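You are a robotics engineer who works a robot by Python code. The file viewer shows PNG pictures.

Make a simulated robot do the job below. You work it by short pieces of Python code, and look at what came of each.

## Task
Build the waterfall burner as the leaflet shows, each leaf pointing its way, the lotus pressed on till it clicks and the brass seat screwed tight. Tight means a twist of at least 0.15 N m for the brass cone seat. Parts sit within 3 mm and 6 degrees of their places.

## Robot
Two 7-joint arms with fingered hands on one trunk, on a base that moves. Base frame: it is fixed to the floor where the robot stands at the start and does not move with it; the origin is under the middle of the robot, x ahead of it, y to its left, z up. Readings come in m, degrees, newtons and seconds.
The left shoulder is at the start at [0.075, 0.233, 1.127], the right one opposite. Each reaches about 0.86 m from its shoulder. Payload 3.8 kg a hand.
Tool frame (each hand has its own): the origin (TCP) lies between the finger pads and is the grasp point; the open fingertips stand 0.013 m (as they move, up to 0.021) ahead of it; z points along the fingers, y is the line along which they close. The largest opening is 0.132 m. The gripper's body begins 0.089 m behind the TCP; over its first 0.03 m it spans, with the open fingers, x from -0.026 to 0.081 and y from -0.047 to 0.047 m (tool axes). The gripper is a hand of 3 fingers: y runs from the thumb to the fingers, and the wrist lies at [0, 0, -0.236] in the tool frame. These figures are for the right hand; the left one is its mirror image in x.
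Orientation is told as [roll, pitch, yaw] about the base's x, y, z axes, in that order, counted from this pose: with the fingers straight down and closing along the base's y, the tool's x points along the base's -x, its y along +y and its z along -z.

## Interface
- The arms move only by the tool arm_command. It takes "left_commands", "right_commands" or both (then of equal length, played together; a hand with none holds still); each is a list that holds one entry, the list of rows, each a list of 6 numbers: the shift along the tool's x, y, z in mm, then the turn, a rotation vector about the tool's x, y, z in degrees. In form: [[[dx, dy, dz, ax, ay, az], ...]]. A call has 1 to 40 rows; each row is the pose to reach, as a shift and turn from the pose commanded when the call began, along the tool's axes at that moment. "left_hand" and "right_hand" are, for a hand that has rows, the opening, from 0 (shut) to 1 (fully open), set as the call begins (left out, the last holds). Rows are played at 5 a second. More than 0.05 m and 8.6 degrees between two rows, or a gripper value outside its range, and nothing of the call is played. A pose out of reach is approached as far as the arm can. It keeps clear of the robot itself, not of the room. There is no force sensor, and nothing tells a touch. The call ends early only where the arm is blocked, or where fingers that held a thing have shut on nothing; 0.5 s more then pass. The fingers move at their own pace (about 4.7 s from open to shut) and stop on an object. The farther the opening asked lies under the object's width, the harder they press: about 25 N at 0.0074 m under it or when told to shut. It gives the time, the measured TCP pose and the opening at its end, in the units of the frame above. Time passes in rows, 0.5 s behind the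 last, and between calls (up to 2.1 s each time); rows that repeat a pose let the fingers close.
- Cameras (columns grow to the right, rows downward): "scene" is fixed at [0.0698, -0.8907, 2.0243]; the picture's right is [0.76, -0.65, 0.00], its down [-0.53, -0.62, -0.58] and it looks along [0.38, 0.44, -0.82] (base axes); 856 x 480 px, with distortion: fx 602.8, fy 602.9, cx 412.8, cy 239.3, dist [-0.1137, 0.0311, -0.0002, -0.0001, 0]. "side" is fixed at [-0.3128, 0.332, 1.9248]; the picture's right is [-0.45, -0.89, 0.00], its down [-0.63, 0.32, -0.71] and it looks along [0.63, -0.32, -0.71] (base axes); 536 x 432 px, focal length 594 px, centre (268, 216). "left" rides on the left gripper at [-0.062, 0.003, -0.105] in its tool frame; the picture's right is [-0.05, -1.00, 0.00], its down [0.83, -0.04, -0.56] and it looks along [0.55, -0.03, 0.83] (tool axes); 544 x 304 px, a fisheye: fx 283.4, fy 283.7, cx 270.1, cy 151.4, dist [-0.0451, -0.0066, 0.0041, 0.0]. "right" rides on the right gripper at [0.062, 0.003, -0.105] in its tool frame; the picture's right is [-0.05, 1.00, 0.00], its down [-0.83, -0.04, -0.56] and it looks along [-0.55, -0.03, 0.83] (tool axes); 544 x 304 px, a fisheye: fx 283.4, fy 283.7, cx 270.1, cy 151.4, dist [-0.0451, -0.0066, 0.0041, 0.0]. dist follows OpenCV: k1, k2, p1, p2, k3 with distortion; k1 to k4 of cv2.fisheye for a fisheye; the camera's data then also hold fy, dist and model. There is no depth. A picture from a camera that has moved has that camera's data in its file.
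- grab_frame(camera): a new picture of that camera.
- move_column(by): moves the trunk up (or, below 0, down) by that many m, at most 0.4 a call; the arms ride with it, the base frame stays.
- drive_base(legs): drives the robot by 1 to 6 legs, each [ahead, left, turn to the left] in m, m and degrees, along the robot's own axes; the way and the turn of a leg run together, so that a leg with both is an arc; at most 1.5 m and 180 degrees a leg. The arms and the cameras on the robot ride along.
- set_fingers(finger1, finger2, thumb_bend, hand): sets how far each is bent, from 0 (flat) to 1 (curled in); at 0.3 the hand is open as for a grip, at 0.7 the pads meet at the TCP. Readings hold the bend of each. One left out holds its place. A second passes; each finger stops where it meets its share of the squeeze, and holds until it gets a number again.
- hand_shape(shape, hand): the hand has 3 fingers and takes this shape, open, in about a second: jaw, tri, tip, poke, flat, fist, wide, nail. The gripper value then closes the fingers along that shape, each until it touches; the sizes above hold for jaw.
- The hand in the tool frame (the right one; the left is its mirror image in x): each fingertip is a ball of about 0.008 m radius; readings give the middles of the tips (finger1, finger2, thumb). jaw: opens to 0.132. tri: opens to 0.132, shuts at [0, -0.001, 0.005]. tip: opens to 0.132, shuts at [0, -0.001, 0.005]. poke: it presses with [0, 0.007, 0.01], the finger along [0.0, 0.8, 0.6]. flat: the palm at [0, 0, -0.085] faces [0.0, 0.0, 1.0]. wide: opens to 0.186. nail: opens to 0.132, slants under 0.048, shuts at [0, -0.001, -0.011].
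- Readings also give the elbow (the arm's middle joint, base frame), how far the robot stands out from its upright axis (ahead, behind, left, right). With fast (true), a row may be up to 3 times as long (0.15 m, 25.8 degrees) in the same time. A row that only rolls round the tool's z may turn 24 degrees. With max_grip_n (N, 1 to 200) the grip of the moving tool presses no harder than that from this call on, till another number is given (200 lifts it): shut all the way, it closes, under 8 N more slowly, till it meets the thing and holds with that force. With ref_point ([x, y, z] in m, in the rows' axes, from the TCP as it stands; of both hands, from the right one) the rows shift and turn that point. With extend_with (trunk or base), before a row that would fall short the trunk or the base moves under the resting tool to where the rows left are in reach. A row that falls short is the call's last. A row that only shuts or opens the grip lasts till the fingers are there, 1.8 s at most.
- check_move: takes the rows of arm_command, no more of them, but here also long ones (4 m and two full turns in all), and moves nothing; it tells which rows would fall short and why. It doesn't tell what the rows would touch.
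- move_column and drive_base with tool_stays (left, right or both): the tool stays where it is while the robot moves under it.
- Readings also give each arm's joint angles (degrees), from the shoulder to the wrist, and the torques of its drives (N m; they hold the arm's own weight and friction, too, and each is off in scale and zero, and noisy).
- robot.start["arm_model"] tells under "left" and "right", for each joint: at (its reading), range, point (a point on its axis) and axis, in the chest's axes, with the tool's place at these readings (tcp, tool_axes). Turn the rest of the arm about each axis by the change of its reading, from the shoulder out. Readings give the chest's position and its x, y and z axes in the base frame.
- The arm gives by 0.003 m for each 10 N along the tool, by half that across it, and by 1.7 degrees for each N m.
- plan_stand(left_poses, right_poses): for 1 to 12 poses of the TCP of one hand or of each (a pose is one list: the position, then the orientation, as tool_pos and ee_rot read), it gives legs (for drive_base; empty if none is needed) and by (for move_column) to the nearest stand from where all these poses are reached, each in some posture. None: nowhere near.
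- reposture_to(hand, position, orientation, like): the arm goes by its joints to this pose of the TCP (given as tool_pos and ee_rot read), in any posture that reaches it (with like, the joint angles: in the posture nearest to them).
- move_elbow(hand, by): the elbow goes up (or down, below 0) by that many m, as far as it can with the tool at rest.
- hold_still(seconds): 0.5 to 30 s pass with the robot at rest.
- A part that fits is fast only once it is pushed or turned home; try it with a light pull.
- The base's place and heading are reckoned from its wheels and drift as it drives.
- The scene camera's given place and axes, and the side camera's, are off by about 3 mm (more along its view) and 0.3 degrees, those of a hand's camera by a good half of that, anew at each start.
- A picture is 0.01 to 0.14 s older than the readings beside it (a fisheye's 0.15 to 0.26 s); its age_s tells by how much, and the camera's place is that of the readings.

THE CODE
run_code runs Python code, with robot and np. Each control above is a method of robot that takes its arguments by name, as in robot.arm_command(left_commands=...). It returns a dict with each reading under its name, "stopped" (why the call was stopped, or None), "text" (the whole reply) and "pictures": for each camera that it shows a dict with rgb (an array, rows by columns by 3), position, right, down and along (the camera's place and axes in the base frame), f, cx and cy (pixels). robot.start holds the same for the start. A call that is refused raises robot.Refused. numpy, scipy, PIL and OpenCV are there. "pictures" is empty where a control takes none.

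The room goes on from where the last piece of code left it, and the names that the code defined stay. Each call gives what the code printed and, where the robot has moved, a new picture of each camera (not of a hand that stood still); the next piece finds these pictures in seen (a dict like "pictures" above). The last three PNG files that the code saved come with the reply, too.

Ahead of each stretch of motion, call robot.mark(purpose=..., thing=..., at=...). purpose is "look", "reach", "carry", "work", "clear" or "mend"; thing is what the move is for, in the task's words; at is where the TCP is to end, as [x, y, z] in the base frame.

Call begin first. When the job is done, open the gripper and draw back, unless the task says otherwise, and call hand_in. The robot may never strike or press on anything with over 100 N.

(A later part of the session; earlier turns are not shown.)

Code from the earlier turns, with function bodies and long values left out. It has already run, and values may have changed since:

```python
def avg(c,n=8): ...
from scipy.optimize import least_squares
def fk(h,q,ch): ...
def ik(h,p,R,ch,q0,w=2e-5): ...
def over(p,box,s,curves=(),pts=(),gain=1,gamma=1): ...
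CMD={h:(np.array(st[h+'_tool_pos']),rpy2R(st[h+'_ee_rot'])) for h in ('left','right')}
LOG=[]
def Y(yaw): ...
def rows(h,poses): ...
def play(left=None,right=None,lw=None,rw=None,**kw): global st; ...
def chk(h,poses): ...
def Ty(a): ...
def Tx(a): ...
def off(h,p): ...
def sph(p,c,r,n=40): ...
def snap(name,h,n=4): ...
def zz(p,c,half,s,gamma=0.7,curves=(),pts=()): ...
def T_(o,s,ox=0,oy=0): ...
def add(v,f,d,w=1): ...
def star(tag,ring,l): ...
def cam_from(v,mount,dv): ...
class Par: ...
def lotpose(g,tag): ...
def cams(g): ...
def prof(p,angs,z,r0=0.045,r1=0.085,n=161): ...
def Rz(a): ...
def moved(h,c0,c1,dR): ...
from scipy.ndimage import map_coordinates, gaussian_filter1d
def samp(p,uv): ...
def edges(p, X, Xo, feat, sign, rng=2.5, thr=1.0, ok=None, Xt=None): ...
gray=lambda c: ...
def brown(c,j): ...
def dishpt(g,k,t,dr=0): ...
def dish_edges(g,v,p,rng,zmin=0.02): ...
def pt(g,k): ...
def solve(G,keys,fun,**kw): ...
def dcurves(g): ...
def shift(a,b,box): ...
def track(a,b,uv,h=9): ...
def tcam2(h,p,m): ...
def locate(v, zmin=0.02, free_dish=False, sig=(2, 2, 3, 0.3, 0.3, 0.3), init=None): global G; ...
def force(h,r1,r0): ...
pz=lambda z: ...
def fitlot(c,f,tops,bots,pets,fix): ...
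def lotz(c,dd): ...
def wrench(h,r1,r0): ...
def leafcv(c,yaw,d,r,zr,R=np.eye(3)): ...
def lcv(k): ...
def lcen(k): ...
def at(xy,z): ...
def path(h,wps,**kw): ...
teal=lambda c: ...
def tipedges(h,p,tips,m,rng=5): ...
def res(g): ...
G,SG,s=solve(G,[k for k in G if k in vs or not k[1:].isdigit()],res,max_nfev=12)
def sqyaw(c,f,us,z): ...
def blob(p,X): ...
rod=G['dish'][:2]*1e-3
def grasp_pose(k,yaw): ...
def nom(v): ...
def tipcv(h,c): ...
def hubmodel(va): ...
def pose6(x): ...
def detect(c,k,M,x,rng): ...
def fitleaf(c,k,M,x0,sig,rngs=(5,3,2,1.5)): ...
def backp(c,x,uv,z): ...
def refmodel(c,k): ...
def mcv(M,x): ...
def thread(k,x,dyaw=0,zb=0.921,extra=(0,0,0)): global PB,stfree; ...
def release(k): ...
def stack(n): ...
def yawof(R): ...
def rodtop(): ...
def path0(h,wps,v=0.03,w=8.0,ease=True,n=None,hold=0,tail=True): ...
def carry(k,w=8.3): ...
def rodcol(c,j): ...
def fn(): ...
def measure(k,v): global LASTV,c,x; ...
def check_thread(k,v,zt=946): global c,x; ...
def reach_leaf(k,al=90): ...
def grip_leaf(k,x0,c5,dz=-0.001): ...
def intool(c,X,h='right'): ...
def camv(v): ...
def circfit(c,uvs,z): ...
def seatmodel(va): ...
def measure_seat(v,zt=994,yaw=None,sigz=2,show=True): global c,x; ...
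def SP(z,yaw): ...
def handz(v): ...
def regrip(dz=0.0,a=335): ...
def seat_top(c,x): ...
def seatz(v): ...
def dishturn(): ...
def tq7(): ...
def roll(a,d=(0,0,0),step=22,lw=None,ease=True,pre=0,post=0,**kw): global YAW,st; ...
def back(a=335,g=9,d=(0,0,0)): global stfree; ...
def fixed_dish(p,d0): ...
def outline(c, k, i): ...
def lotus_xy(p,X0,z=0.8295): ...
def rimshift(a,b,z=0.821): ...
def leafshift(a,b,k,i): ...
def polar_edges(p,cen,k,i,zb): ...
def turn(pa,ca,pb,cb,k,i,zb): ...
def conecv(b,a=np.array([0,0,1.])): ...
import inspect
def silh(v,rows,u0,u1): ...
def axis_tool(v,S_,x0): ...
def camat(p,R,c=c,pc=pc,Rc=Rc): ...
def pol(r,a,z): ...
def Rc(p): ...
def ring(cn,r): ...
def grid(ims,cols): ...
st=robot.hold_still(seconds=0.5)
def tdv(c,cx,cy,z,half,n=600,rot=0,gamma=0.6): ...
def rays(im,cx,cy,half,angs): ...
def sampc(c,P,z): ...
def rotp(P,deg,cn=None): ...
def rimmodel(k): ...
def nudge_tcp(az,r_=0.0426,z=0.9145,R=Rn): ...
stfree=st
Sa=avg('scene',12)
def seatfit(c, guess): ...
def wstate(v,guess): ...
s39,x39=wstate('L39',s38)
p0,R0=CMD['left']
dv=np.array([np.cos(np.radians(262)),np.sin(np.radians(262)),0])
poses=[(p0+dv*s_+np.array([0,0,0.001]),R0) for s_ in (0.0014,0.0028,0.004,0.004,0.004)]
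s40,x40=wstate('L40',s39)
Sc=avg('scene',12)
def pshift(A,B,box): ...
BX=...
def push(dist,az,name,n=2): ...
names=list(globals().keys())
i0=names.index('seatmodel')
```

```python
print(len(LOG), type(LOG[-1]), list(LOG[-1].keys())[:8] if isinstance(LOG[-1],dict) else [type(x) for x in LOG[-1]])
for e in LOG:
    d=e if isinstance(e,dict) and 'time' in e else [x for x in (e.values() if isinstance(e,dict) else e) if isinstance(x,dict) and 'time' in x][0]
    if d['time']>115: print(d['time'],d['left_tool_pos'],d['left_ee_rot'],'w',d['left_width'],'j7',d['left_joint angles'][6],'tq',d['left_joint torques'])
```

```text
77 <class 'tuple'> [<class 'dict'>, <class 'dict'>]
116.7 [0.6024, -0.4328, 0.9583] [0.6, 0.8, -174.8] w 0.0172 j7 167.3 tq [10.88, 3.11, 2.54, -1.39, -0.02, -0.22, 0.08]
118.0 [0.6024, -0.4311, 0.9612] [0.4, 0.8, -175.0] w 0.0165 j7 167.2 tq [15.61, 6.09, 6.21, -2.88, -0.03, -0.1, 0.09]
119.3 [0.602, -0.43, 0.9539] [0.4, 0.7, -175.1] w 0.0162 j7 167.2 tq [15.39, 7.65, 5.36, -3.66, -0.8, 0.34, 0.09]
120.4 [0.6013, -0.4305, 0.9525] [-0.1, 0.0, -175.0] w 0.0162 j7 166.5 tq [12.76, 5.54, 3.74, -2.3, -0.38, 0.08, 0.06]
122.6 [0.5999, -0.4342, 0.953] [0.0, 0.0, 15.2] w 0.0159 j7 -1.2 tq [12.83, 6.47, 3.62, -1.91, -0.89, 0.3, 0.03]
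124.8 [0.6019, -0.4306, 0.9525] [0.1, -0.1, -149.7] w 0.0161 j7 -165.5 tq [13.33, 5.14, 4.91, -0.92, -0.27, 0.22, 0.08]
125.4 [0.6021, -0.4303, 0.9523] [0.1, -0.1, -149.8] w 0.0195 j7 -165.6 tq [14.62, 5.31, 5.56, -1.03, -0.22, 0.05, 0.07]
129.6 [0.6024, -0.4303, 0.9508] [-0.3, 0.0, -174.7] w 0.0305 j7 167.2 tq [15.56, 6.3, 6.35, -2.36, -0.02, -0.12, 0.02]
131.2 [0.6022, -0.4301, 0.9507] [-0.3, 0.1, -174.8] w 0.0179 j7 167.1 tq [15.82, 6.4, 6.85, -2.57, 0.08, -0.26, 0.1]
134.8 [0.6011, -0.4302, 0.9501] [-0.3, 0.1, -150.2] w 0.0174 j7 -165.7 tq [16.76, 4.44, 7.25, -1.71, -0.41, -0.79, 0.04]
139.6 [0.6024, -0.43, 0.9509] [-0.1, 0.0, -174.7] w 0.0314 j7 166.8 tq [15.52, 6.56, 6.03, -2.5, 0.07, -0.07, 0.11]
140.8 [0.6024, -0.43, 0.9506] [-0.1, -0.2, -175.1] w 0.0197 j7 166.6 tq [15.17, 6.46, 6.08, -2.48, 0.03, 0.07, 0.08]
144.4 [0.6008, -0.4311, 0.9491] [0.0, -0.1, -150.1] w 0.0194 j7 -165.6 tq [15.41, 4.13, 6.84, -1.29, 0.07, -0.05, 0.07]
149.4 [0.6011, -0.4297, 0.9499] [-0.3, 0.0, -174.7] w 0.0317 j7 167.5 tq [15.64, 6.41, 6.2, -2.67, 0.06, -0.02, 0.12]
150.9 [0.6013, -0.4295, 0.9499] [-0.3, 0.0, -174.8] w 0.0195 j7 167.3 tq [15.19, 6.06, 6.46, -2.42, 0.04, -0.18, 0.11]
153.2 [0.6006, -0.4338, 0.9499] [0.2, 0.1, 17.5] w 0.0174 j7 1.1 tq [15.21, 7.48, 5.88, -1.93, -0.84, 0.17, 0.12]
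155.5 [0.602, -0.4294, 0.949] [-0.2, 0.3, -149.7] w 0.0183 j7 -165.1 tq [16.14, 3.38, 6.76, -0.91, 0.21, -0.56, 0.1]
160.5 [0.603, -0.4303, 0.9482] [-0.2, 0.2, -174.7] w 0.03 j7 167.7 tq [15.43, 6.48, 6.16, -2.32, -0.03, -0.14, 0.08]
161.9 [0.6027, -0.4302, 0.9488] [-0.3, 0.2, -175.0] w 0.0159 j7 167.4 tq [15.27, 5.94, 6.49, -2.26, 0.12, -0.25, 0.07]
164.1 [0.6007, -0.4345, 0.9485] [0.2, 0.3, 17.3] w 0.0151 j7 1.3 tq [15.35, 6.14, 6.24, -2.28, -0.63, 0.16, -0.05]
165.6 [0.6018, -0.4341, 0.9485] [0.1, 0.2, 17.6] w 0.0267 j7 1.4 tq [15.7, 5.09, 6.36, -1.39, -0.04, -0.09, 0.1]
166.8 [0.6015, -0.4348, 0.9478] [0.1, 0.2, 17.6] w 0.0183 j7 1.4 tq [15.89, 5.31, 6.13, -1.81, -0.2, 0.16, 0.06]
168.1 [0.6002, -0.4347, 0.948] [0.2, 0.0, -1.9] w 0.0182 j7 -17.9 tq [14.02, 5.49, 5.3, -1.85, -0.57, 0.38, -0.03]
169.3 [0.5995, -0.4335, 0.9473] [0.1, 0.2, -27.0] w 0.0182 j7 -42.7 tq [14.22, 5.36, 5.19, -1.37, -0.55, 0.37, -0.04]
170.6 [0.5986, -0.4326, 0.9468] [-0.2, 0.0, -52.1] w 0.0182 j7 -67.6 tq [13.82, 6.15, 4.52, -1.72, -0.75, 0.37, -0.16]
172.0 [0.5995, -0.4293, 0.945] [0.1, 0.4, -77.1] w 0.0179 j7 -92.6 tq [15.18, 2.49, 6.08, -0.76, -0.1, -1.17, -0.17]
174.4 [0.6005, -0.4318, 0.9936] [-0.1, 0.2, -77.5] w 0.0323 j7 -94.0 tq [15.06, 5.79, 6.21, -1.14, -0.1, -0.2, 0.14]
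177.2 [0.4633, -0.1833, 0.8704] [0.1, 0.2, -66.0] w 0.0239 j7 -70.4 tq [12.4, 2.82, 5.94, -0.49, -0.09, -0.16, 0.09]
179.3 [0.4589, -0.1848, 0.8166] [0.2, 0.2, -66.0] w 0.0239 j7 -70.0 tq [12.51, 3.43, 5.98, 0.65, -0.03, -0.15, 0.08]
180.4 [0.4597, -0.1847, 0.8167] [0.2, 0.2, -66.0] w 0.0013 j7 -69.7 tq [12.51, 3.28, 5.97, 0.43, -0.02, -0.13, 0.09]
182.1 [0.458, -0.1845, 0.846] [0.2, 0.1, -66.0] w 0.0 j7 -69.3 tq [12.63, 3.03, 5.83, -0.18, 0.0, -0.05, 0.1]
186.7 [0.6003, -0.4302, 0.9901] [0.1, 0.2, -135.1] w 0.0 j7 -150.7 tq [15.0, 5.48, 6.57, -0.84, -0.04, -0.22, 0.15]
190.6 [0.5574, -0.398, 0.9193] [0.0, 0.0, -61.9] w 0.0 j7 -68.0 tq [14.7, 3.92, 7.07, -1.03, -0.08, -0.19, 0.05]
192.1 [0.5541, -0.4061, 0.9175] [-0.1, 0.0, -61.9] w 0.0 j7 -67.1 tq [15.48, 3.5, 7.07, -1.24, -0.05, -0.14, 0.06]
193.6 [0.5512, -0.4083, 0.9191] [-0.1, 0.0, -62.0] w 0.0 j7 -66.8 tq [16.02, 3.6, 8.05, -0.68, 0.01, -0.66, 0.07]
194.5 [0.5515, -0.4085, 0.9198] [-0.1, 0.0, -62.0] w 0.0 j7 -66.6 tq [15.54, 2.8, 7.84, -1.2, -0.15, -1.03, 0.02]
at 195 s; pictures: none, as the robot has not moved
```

```python
print(CMD['right'][0],yawof(CMD['right'][1]), [ (j['range']) for j in robot.start['arm_model']['right']['joints']] if 'joints' in robot.start['arm_model']['right'] else robot.start['arm_model']['right'].keys())
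print({k:v for k,v in st.items() if 'allow' in k})
axr=np.array([0.602,-0.433]); Rr=Y(5)
pr=at(axr,0.985)-Rr@np.array([0,0.0022,0])
posesR=path('right',[(np.array([0.601,-0.50,1.005]),Y(-18)),(pr,Rr)],v=0.03,tail=2)
for p,R in posesR: print(np.round(p,4),round(yawof(R),1))
chk('right',posesR+[(at(axr,0.945),Rr),(at(axr,0.945),Y(-45)),(at(axr,0.945),Y(-95))])
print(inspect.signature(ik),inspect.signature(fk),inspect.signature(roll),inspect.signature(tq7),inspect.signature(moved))
for e in LOG:
    d=[x for x in e if 'time' in x][0]
    if 55<d['time']<117: print(d['time'],d['right_tool_pos'],d['right_ee_rot'],d['right_joint angles'],d['right_joint torques'][-1])
```

```text
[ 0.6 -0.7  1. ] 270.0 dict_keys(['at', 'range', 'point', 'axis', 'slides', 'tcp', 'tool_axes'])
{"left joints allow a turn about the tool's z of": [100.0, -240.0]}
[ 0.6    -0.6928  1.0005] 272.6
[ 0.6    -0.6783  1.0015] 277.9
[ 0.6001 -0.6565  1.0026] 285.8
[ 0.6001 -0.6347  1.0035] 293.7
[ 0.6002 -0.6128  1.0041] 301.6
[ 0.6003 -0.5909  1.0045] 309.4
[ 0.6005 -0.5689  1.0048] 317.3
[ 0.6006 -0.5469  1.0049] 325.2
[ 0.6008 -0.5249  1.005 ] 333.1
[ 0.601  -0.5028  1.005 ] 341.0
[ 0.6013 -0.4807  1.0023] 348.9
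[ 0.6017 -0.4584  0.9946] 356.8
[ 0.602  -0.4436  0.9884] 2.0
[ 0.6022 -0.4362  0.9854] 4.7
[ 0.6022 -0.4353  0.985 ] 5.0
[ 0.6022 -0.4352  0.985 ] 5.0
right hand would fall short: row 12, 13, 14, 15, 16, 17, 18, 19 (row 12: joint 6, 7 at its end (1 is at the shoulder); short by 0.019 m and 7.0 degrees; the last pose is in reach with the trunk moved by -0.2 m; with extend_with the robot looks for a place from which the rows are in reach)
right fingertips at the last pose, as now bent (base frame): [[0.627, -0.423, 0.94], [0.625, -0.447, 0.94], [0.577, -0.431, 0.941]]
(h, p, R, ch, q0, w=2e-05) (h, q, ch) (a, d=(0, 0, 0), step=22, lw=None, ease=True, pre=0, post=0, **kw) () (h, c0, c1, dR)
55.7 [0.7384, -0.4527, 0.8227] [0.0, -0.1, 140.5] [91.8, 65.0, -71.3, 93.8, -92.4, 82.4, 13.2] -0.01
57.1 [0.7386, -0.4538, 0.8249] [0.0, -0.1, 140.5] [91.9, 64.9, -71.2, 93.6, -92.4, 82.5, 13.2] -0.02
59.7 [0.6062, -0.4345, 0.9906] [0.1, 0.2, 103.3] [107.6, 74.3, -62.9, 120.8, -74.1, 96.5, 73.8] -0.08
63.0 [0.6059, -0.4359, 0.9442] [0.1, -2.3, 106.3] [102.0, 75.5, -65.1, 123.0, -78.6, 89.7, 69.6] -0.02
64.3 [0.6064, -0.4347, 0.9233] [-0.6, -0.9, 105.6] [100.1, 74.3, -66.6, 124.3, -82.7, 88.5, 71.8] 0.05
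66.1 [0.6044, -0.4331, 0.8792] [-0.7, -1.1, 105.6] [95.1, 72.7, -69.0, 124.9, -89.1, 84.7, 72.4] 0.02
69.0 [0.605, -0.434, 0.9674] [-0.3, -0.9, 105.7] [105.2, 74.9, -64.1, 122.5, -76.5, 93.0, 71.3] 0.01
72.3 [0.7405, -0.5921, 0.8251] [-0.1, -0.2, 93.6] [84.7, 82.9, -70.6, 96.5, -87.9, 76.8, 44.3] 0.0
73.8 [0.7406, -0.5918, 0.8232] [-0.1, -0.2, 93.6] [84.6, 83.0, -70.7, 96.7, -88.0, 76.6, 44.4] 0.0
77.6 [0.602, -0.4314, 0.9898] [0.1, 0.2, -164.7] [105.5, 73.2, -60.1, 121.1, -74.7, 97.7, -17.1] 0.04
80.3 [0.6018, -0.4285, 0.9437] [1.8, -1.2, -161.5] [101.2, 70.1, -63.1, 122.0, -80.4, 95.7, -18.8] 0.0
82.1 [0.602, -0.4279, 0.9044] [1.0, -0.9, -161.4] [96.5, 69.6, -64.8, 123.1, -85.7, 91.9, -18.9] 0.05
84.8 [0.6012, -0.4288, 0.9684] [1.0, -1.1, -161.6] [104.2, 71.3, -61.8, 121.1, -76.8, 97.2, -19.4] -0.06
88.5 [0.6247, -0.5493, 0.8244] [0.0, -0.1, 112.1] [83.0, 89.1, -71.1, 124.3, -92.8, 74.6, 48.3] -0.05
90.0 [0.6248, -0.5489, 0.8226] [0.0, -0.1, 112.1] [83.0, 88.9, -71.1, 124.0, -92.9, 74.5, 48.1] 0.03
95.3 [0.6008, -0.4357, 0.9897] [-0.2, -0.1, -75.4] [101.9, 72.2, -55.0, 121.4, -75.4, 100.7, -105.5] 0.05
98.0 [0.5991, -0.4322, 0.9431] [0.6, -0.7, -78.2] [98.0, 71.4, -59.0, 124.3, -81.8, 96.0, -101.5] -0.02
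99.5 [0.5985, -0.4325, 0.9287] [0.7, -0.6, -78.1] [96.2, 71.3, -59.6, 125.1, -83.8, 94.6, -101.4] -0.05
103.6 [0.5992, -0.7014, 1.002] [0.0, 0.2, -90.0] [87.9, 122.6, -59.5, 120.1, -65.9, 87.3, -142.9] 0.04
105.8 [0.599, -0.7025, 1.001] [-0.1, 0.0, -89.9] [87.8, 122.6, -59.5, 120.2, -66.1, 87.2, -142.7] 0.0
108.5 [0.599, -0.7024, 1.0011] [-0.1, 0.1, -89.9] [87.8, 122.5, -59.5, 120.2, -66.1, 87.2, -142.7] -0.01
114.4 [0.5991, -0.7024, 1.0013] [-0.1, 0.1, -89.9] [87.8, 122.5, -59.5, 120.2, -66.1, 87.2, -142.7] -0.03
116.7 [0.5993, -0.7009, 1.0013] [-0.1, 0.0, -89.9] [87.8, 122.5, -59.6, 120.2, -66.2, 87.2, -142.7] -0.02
at 195 s; pictures: scene, side
```

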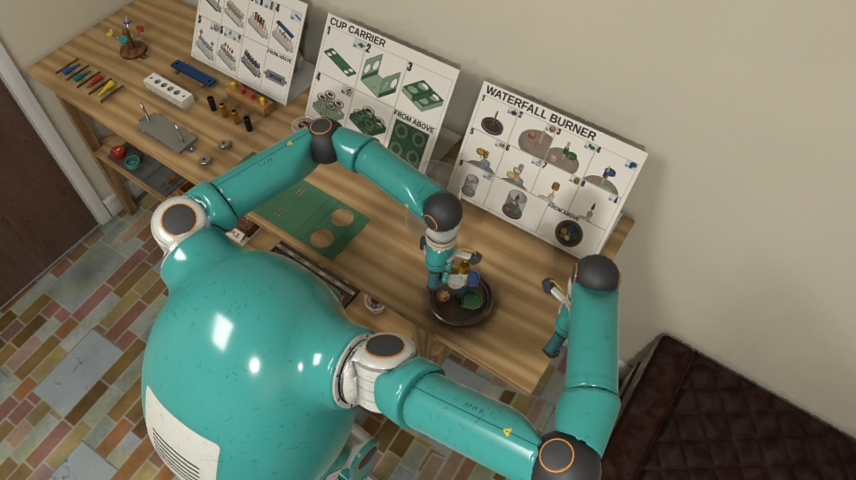

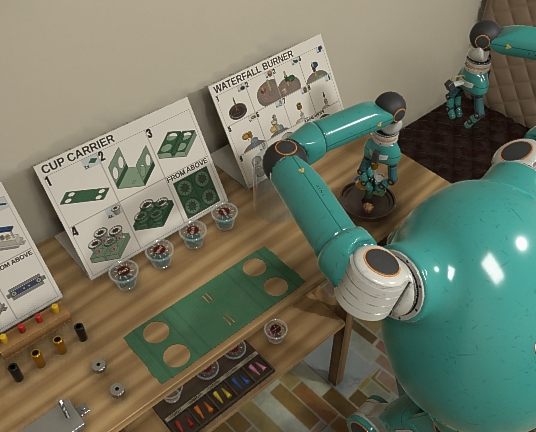

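```python
Rr=Y(152)
pr=at(axr,0.985)-Rr@np.array([0,0.0022,0])
posesR=path('right',[(np.array([0.601,-0.57,1.005]),Y(212)),(np.array([0.602,-0.48,1.002]),Y(173)),(pr,Rr)],v=0.03,tail=2)
print(len(posesR))
chk('right',posesR+[(at(axr,0.945),Rr),(at(axr,0.945),Y(105)),(at(axr,0.945),Y(50))])
p0,R0=CMD['left']
pw=np.array([0.505,-0.265,0.935])
posesL=path('left',[(p0+np.array([-0.002,0.008,0]),R0,0.004),(p0+np.array([-0.012,0.04,0.004]),R0),(pw,R0)],v=0.025,tail=1)
for p,R in posesL: print(np.round(p,4),round(yawof(R),1))
chk('left',posesL)
for e in LOG:
    d=[x for x in e if 'time' in x][0]
    if d['time'] in (63.0,80.3): print(d['right_elbow'])
```

```text
19
right hand would fall short: row 15, 16, 17, 18, 19, 20, 21, 22 (row 15: the arm would meet the other arm; short by 0.012 m and 5.0 degrees; the last pose is in reach with the trunk moved by -0.2 m; with extend_with the robot looks for a place from which the rows are in reach)
right fingertips at the last pose, as now bent (base frame): [[0.576, -0.427, 0.94], [0.591, -0.408, 0.94], [0.621, -0.449, 0.941]]
[ 0.5525 -0.4122  0.9205] 298.0
[ 0.5521 -0.4104  0.9205] 298.0
[ 0.5507 -0.405   0.9205] 298.0
[ 0.5444 -0.3843  0.923 ] 298.0
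[ 0.5364 -0.3593  0.926 ] 298.0
[ 0.5287 -0.3358  0.9285] 298.0
[ 0.521  -0.3123  0.9309] 298.0
[ 0.5132 -0.2889  0.933 ] 298.0
[ 0.5078 -0.2733  0.9343] 298.0
[ 0.5052 -0.2655  0.935 ] 298.0
[ 0.505 -0.265  0.935] 298.0
every row is in reach
left fingertips at the last pose, as now bent (base frame): [[0.517, -0.27, 0.929], [0.509, -0.248, 0.928], [0.499, -0.266, 0.93]]
[0.5588, -0.7386, 1.164]
[0.5707, -0.717, 1.1532]
at 195 s; pictures: scene, side
```

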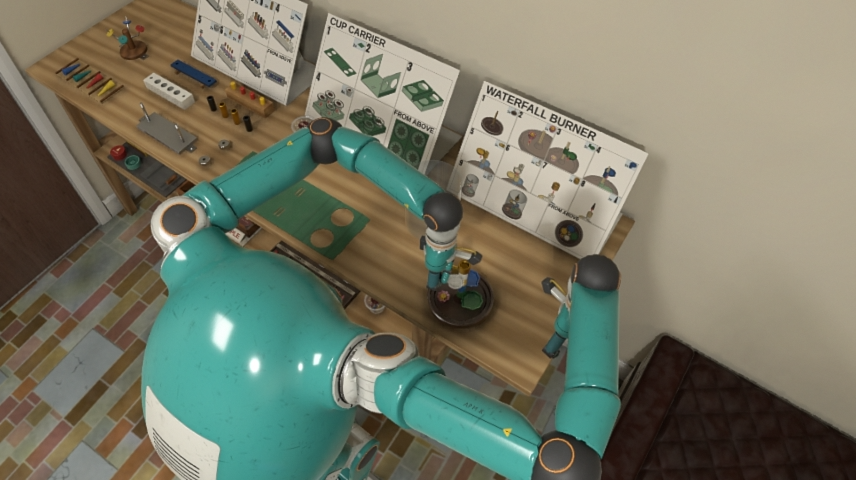

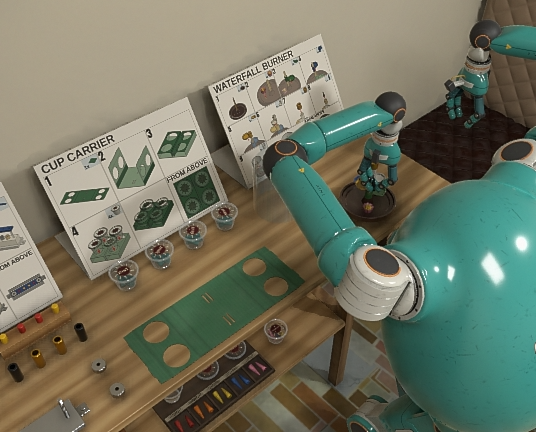

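```python
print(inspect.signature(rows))
ext=[(at(axr,0.945),Rr),(at(axr,0.945),Y(105)),(at(axr,0.945),Y(50))]
PL=posesL+[posesL[-1]]*(len(posesR)+3-len(posesL))
rl=rows('left',PL); rr_=rows('right',posesR+ext)
print(np.shape(rl))
ck=robot.check_move(left_commands=rl if np.ndim(rl)==3 else [rl],right_commands=rr_ if np.ndim(rr_)==3 else [rr_])
print(ck['text'][:600])
```

```text
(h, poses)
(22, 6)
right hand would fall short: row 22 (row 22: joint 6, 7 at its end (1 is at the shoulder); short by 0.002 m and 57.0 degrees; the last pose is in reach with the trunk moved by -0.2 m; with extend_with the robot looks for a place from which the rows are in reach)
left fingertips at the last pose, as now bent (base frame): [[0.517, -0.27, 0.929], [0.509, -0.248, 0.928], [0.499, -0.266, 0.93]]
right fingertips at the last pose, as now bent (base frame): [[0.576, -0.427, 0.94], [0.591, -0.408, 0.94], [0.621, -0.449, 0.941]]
at 195 s; pictures: scene, side
```

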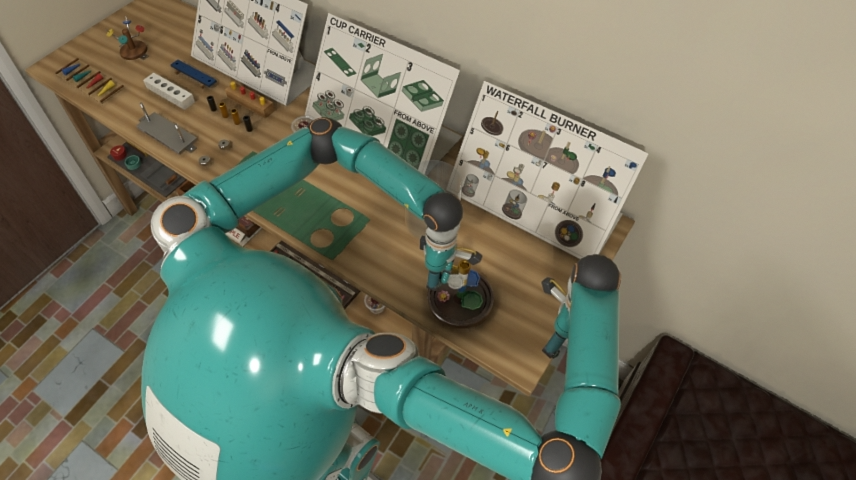

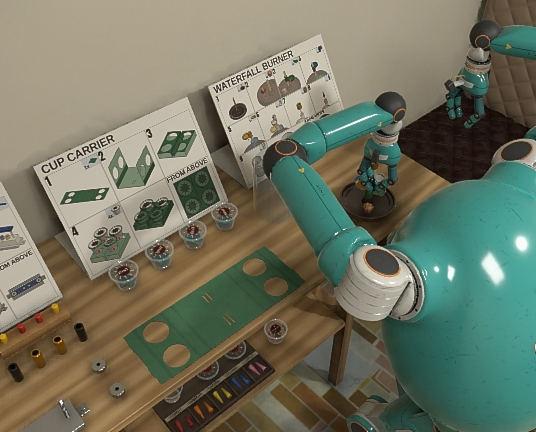

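```python
robot.mark(purpose='mend',thing='brass seat and white leaf',at=[float(v) for v in pr])
r=play(left=posesL+[posesL[-1]]*(len(posesR)-len(posesL)),right=posesR,rw=0.036)
st=robot.hold_still(seconds=0.5)
snap('R30','right'); snap('L42','left')
locate('R30',zmin=0.2,sig=(3,3,3,.1,.1,.4)); c=camv('R30')
print('seat in tool',intool(c,at(rod,0.953),'right')*1e3)
Sc=avg('scene',12); print({k:pshift(Sa,Sc,bx).tolist() for k,bx in BX.items()})
grid([over(c,(150,0,400,200),4,dcurves(G)[:4]+[ring(at(rod,0.953),0.013)],gamma=0.6),over(nom('L42'),(210,80,310,180),8,gamma=0.55)],2)
```

```text
left pos [0.5044, -0.2628, 0.9345] rot [0.0, 0.1, -61.9] err mm [-0.6  2.2 -0.5] w 0.0 bend [0.7, 0.69, 0.7]
   tips [[-0.0126, 0.0065, 0.0051], [0.012, 0.0103, 0.0048], [-0.0003, -0.0067, 0.0044]] q [112.1, 41.9, -69.5, 118.7, -82.5, 92.2, -64.4] tq [13.88, 3.46, 6.68, -1.38, -0.03, -0.15, 0.07]
right pos [0.6034, -0.4314, 0.9854] rot [0.2, 0.0, 152.2] err mm [ 0.4 -0.3  0.4] w 0.0359 bend [0.59, 0.59, 0.59]
   tips [[0.0118, 0.0264, 0.0051], [-0.0121, 0.026, 0.0046], [-0.0001, -0.0269, 0.0036]] q [103.5, 72.3, -57.9, 121.0, -75.7, 98.9, 26.5] tq [12.13, 3.79, 6.1, -1.45, 0.0, 0.03, -0.01]
   t 198.4 stopped None chest [0.1875, -0.3481, 1.1119]
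["left joints allow a turn about the tool's z of: [100.0, -240.0]", "right joints allow a turn about the tool's z of: [150.0, -200.0]"]
R30 off [ 1.6 -0.7 -1.1] [-0.15  0.01  0.26]
L42 off [ 0.2  0.9 -0.9] [-0.14  0.14 -0.08]
R30 dev [-0.52  1.69 -0.88 -1.47  0.03 -0.03] sd [0.34 0.21 0.19 0.07 0.1  0.39] n 134 med 0.15
seat in tool [ 1.83581325  3.06674132 32.11830058]
{'lotus': [0.04, -0.01], 'green': [0.09, -0.01], 'blue': [-0.25, 0.04], 'white': [0.1, -0.06], 'rim': [-5.48, -4.35], 'seat': [-8.92, -3.8]}
at 199 s; pictures: scene, right, left, side, q55.png
```

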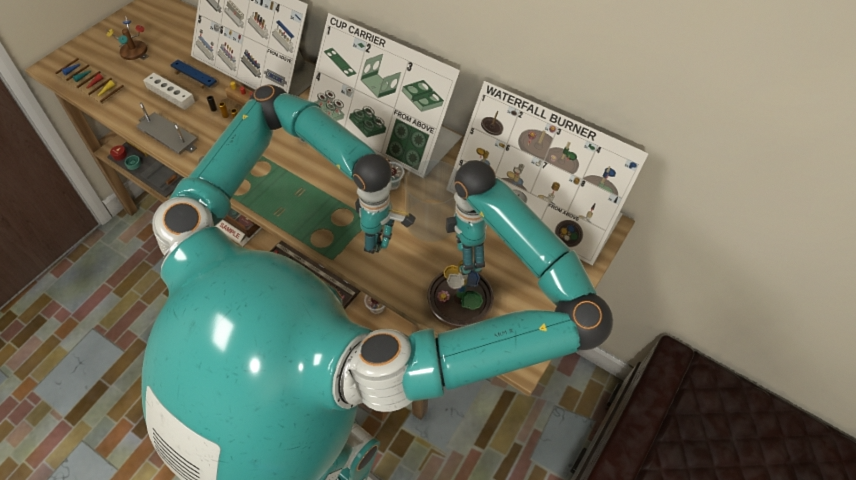

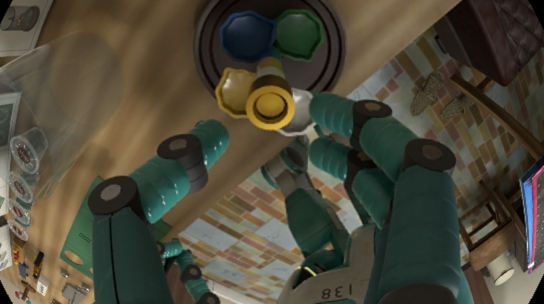

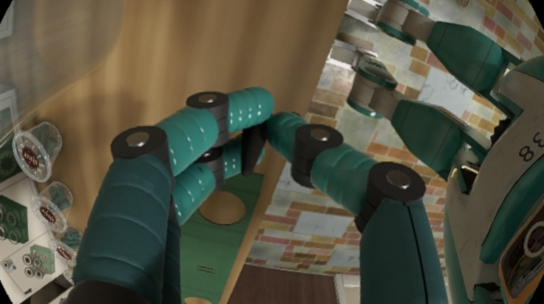

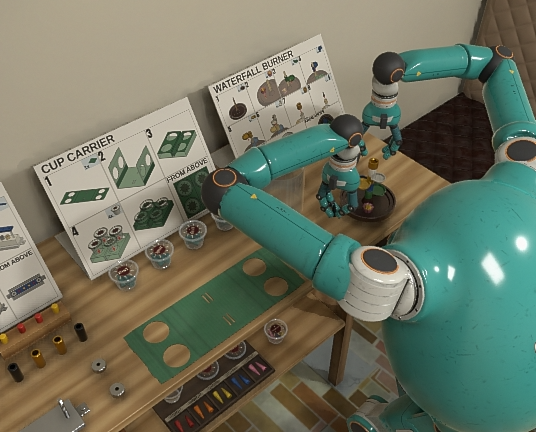

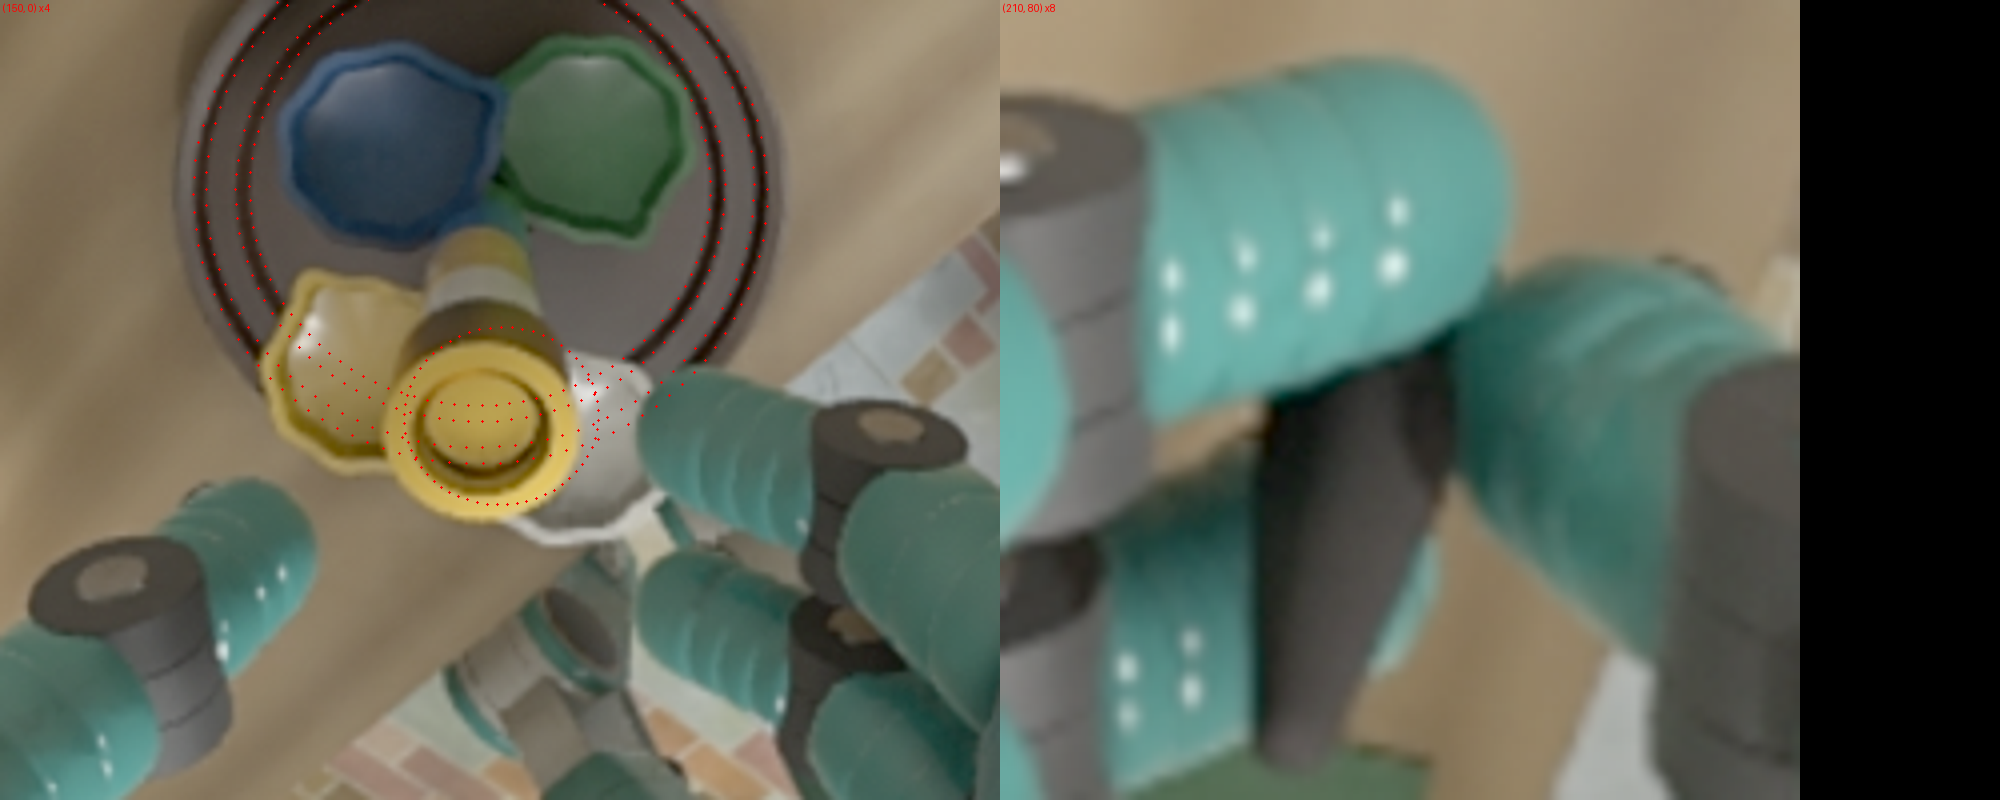

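```python
locate('R30',zmin=0.2,sig=(3,3,3,.01,.01,.4),init=np.array([0.5,-1.8,-1,0,0,0])); c=camv('R30')
print('seat in tool',intool(c,at(rod,0.953),'right')*1e3)
cn_=nom('R30'); s30,n=seatfit(cn_,at(axr,0.954)); print(s30,n,intool(cn_,s30,'right')*1e3)
def tq(h,n=40,j=6):
    return np.array([robot.grab_frame(camera='side')[h+'_joint torques'] for _ in range(n)]).mean(0)
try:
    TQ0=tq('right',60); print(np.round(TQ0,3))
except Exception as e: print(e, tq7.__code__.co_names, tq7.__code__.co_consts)
stfreeR=st
grid([zz(c,at(rod,0.953),45,10,0.7,[ring(at(rod,0.953),0.013)]),zz(cn_,s30,45,10,0.7,[ring(s30,0.013)])],2)
```

```text
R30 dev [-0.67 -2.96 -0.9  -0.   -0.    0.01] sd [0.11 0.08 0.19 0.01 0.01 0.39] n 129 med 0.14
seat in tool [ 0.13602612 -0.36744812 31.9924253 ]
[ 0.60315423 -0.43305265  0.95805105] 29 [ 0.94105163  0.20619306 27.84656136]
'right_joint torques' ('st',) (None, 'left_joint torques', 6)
at 199 s; pictures: q56.png
```

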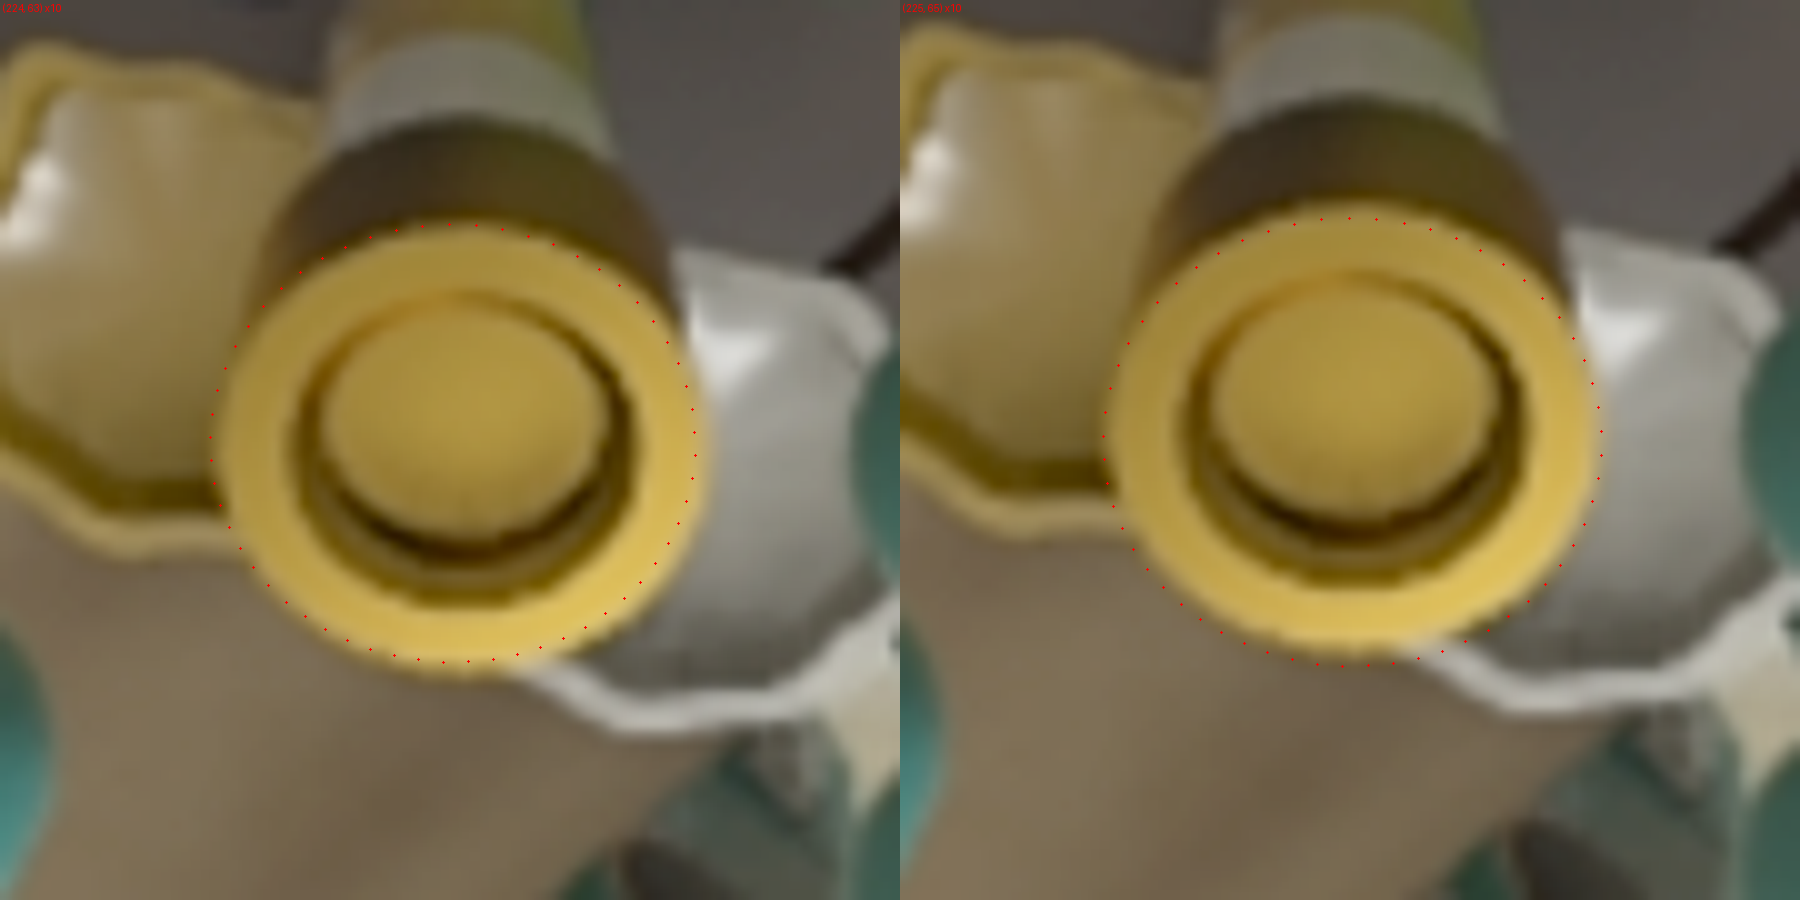

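```python
axr=(pr+Rr@np.array([0,0.0002,0]))[:2]; print(axr)
NEST=np.array([0,0.0022,0])
def RP(yaw,z): R=Y(yaw); return (at(axr,z)-R@NEST,R)
pg=RP(152,0.949)
robot.mark(purpose='mend',thing='brass seat',at=[float(v) for v in pg[0]])
r=play(right=path('right',[pg],v=0.012,tail=2),rw=0.030)
snap('R31','right')
locate('R31',zmin=0.2,sig=(3,3,3,.01,.01,.4),init=G['R30']); c=camv('R31')
print('seat in tool',intool(c,at(rod,0.953),'right')*1e3)
g1=robot.grab_frame(camera='right'); print(list(g1.keys()))
g2=robot.check_move(right_commands=[[[0,0,0,0,0,0]]]); print(list(g2.keys()))
zz(c,at(rod,0.953),90,5,0.7,[ring(at(rod,0.953),0.013)]+tipcv('right',c)).save(fn())
```

```text
[ 0.60293894 -0.4312341 ]
right pos [0.6033, -0.4288, 0.9496] rot [0.2, 0.0, 152.3] err mm [-0.7  0.5  0.6] w 0.0292 bend [0.61, 0.61, 0.61]
   tips [[0.012, 0.0228, 0.0048], [-0.0117, 0.023, 0.0046], [-0.0004, -0.0238, 0.0041]] q [100.4, 71.8, -61.1, 122.5, -80.0, 94.9, 26.5] tq [11.66, 4.29, 6.2, -0.94, -0.06, -0.1, 0.0]
   t 200.6 stopped None chest [0.1873, -0.3481, 1.1124]
["right joints allow a turn about the tool's z of: [140.0, -200.0]"]
R31 off [ 1.9 -0.3 -1.3] [-0.15  0.1   0.27]
R31 dev [-0.94 -2.51 -1.11  0.   -0.    0.  ] sd [0.1  0.07 0.15 0.01 0.01 0.4 ] n 120 med 0.13
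seat in tool [ 0.59996637  1.90693679 -4.20319102]
['stopped', 'text', 'taken', 'pictures']
['stopped', 'text', 'every row is in reach', 'right fingertips at the last pose, as now bent (base frame)', 'pictures']
at 201 s; pictures: scene, right, side, q57.png
```

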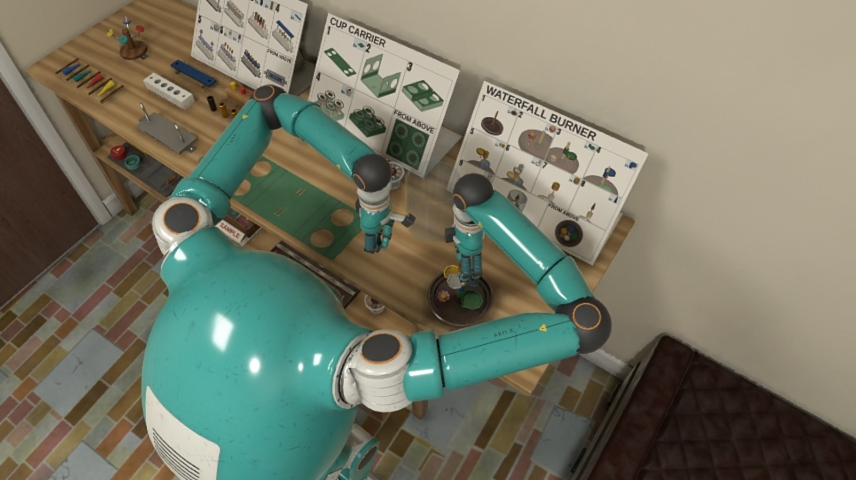

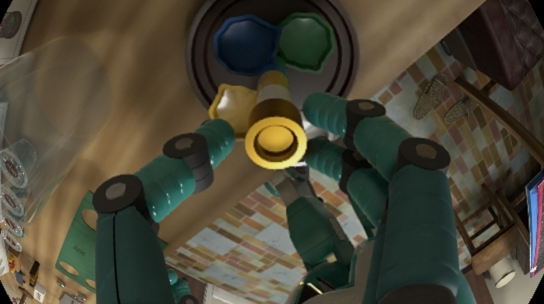

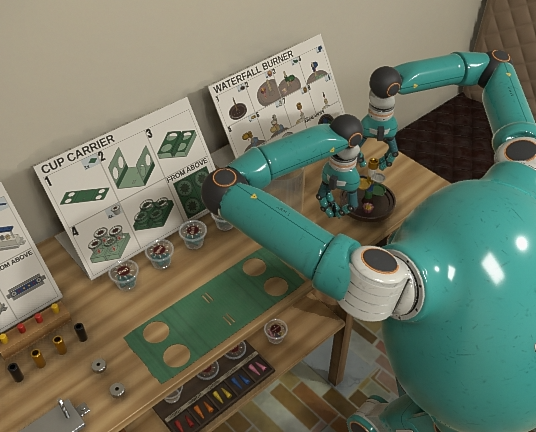

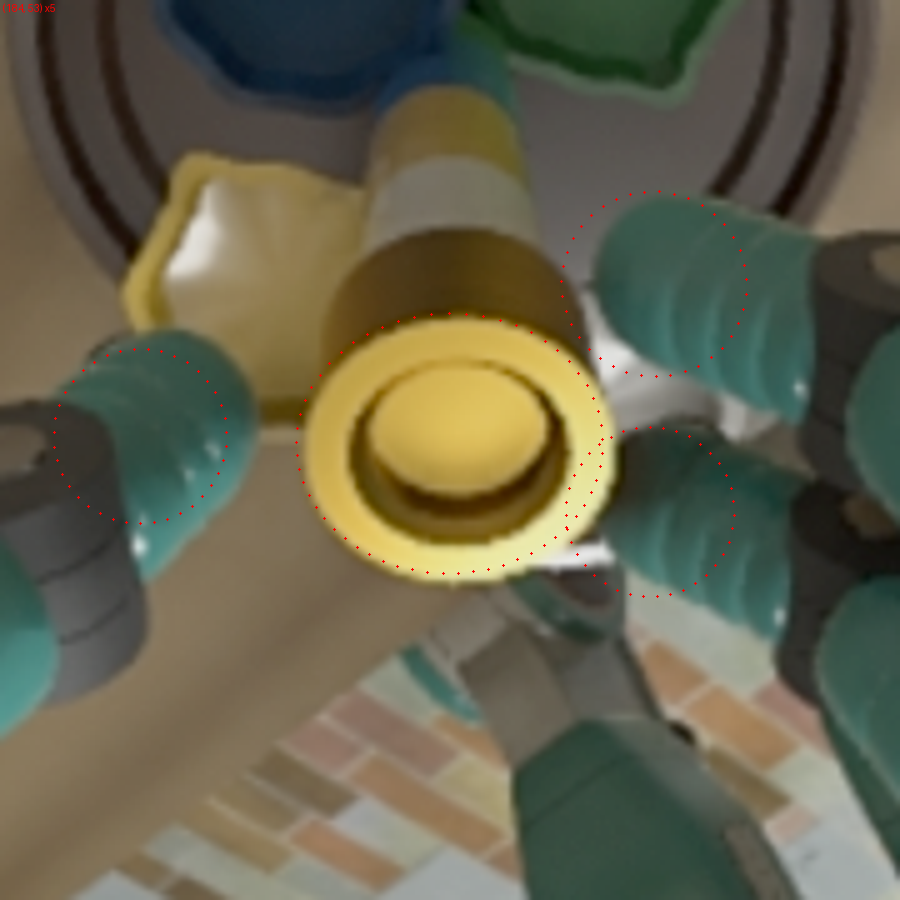

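```python
for e in LOG:
    kw=[x for x in e if 'time' not in x][0]; d=[x for x in e if 'time' in x][0]
    if 'max_grip_n' in kw: print(d['time'],kw['max_grip_n'],[k for k in kw if 'commands' in k])
b7=[[x for x in e if 'time' in x][0]['right_joint torques'][6] for e in LOG]; print(np.mean(b7),np.std(b7))
```

```text
-0.011518987341772154 0.029685635941529103
at 201 s; pictures: none, as the robot has not moved
```

```python
stfreeR=st
Sa2=avg('scene',12)
BX2={k:BX[k] for k in ('lotus','green')}; BX2['white']=(447,277,458,290); BX2['rim']=(427,290,440,318)
def twist(yaws,z,name=None,rw=None,**kw):
    z0=CMD['right'][0][2]
    poses=[RP(y_,z0+(z-z0)*min(1,(i+1)/2)) for i,y_ in enumerate(yaws)]
    robot.mark(purpose='work' if twist.work else 'mend',thing='brass seat',at=[float(v) for v in poses[-1][0]])
    play(right=poses,rw=rw,**kw); print('force',force('right',st,stfreeR),'twist',round(st['right_joint torques'][6]+0.012,3))
    Sc=avg('scene',12); print({k:pshift(Sa2,Sc,bx).tolist() for k,bx in BX2.items()})
    if name:
        snap(name,'right')
        grid([over(nom(name),(140,0,400,200),3,gamma=0.6),over(Sc,(415,245,505,335),7,gamma=0.7),over(avg('left',2),(210,80,310,180),5,gamma=0.55)],3)
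twist.work=True
twist([152]*3,0.949,rw=0.0,max_grip_n=25)
twist([152,149,141,131,122,117,117],0.9465,'R32')
```

```text
right pos [0.6043, -0.4293, 0.9491] rot [0.3, 0.1, 152.3] err mm [ 0.3 -0.   0.1] w 0.0167 bend [0.64, 0.65, 0.65]
   tips [[0.0122, 0.0166, 0.0054], [-0.0116, 0.0156, 0.0051], [-0.0003, -0.0164, 0.0038]] q [100.4, 71.8, -61.1, 122.5, -80.1, 94.9, 26.5] tq [12.98, 4.36, 6.59, -1.4, -0.19, 0.09, 0.07]
   t 202.1 stopped None chest [0.1873, -0.3481, 1.1124]
["right joints allow a turn about the tool's z of: [140.0, -200.0]"]
force [-0.6  0.8 -2.2] twist 0.082
{'lotus': [0.01, -0.01], 'green': [0.01, -0.01], 'white': [0.01, 0.03], 'rim': [0.01, 0.01]}
right pos [0.6044, -0.4329, 0.949] rot [0.3, 0.0, 117.4] err mm [-0.5 -2.7  2.5] w 0.0162 bend [0.69, 0.63, 0.65]
   tips [[0.0118, 0.0111, 0.0035], [-0.0122, 0.0189, 0.0049], [0.0004, -0.0155, 0.0033]] q [100.6, 72.4, -61.8, 122.4, -79.9, 94.4, 60.7] tq [11.33, 2.53, 6.47, -1.14, 0.17, -1.42, 0.09]
   t 203.7 stopped None chest [0.1864, -0.3485, 1.1121]
["right joints allow a turn about the tool's z of: [110.0, -230.0]"]
force [ 0.6 -5.5  2. ] twist 0.102
{'lotus': [-1.75, -0.8], 'green': [-1.87, 0.89], 'white': [-2.56, -0.39], 'rim': [-1.62, 0.16]}
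R32 off [ 0.5 -2.8  0.1] [-0.22  0.3   0.45]
at 204 s; pictures: scene, right, side
```

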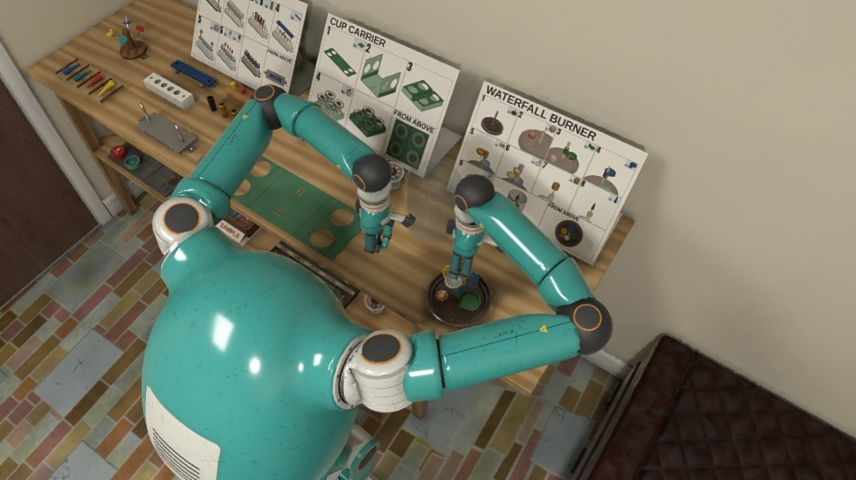

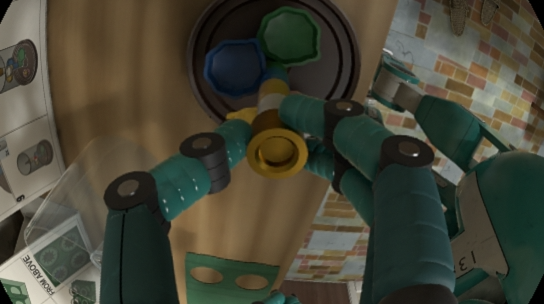

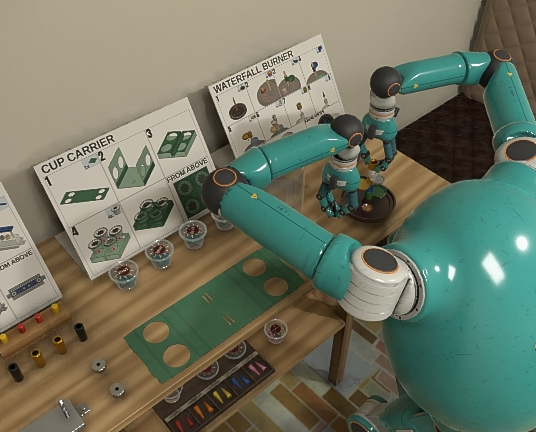

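```python
for e in LOG:
    d=[x for x in e if 'time' in x][0]
    if 150<d['time']<175: print(d['time'],d['left_ee_rot'][2],d['left_bend'],d['left_fingertips'],d['left_joint torques'][4:])
print(LOG[-1][0] if 'time' not in LOG[-1][0] else LOG[-1][1])
Sc=avg('scene',12)
grid([over(nom('R32'),(170,20,380,200),5,gamma=0.6),over(Sc,(415,245,505,335),10,gamma=0.7)],2)
```

```text
150.9 -174.8 [0.64, 0.65, 0.64] [[-0.0121, 0.018, 0.0054], [0.0117, 0.0158, 0.0043], [-0.0001, -0.0171, 0.0041]] [0.04, -0.18, 0.11]
153.2 17.5 [0.65, 0.65, 0.65] [[-0.012, 0.0173, 0.0052], [0.0117, 0.0158, 0.0043], [-0.0001, -0.0171, 0.0041]] [-0.84, 0.17, 0.12]
155.5 -149.7 [0.65, 0.65, 0.65] [[-0.012, 0.0173, 0.0052], [0.0117, 0.0158, 0.0043], [-0.0001, -0.0171, 0.0041]] [0.21, -0.56, 0.1]
160.5 -174.7 [0.61, 0.61, 0.61] [[-0.0123, 0.0227, 0.0056], [0.0115, 0.0233, 0.005], [-0.0001, -0.0242, 0.0041]] [-0.03, -0.14, 0.08]
161.9 -175.0 [0.63, 0.66, 0.66] [[-0.0121, 0.0185, 0.0052], [0.0113, 0.0162, 0.0056], [0.0008, -0.0168, 0.0048]] [0.12, -0.25, 0.07]
164.1 17.3 [0.64, 0.66, 0.66] [[-0.0123, 0.0184, 0.0067], [0.0122, 0.0151, 0.0042], [-0.0002, -0.017, 0.0041]] [-0.63, 0.16, -0.05]
165.6 17.6 [0.62, 0.62, 0.62] [[-0.0115, 0.0227, 0.0041], [0.0111, 0.0209, 0.0051], [-0.0003, -0.0225, 0.0039]] [-0.04, -0.09, 0.1]
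166.8 17.6 [0.65, 0.65, 0.65] [[-0.0115, 0.0161, 0.0053], [0.0121, 0.0162, 0.0035], [-0.0006, -0.016, 0.0027]] [-0.2, 0.16, 0.06]
168.1 -1.9 [0.65, 0.66, 0.65] [[-0.0115, 0.0161, 0.0053], [0.0121, 0.0162, 0.0035], [-0.0006, -0.016, 0.0027]] [-0.57, 0.38, -0.03]
169.3 -27.0 [0.65, 0.66, 0.65] [[-0.0115, 0.0161, 0.0053], [0.0121, 0.0162, 0.0035], [-0.0006, -0.016, 0.0027]] [-0.55, 0.37, -0.04]
170.6 -52.1 [0.65, 0.66, 0.65] [[-0.012, 0.0169, 0.005], [0.0117, 0.015, 0.0033], [-0.0006, -0.016, 0.0027]] [-0.75, 0.37, -0.16]
172.0 -77.1 [0.65, 0.68, 0.65] [[-0.012, 0.0178, 0.004], [0.0116, 0.0121, 0.0036], [-0.0006, -0.016, 0.0027]] [-0.1, -1.17, -0.17]
174.4 -77.5 [0.61, 0.6, 0.6] [[-0.0122, 0.0236, 0.0047], [0.0123, 0.0239, 0.0051], [-0.0001, -0.0245, 0.0037]] [-0.1, -0.2, 0.14]
{'left': (array([ 0.505, -0.265,  0.935]), array([[-0.46947156,  0.88294759,  0.        ],
       [ 0.88294759,  0.46947156,  0.        ],
       [ 0.        ,  0.        , -1.        ]])), 'right': (array([ 0.60489916, -0.43023533,  0.9465    ]), array([[ 0.4539905 , -0.89100652,  0.        ],
       [-0.89100652, -0.4539905 ,  0.        ],
       [ 0.        ,  0.        , -1.        ]]))}
at 204 s; pictures: none, as the robot has not moved
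```

```python
import os,glob
fs=sorted(glob.glob('*.png'),key=os.path.getmtime); print(os.getcwd(),len(fs),fs[-4:],[os.path.getsize(f_) for f_ in fs[-4:]],sum(os.path.getsize(f_) for f_ in fs))
```

```text
/workdir/runs/start0 56 ['q56.png', 'q57.png', 'q58.png', 'q59.png'] [567888, 422775, 624514, 729899] 30776268
at 204 s; pictures: none, as the robot has not moved
```

```python
import re
for f_ in fs:
    if re.fullmatch(r'q\d+\.png',f_): os.remove(f_)
grid([over(nom('R32'),(170,20,380,200),4,gamma=0.6),over(Sc,(415,245,505,335),8,gamma=0.7),over(avg('left',2),(210,80,310,180),5,gamma=0.55)],2)
```

```text
at 204 s; pictures: q60.png
```

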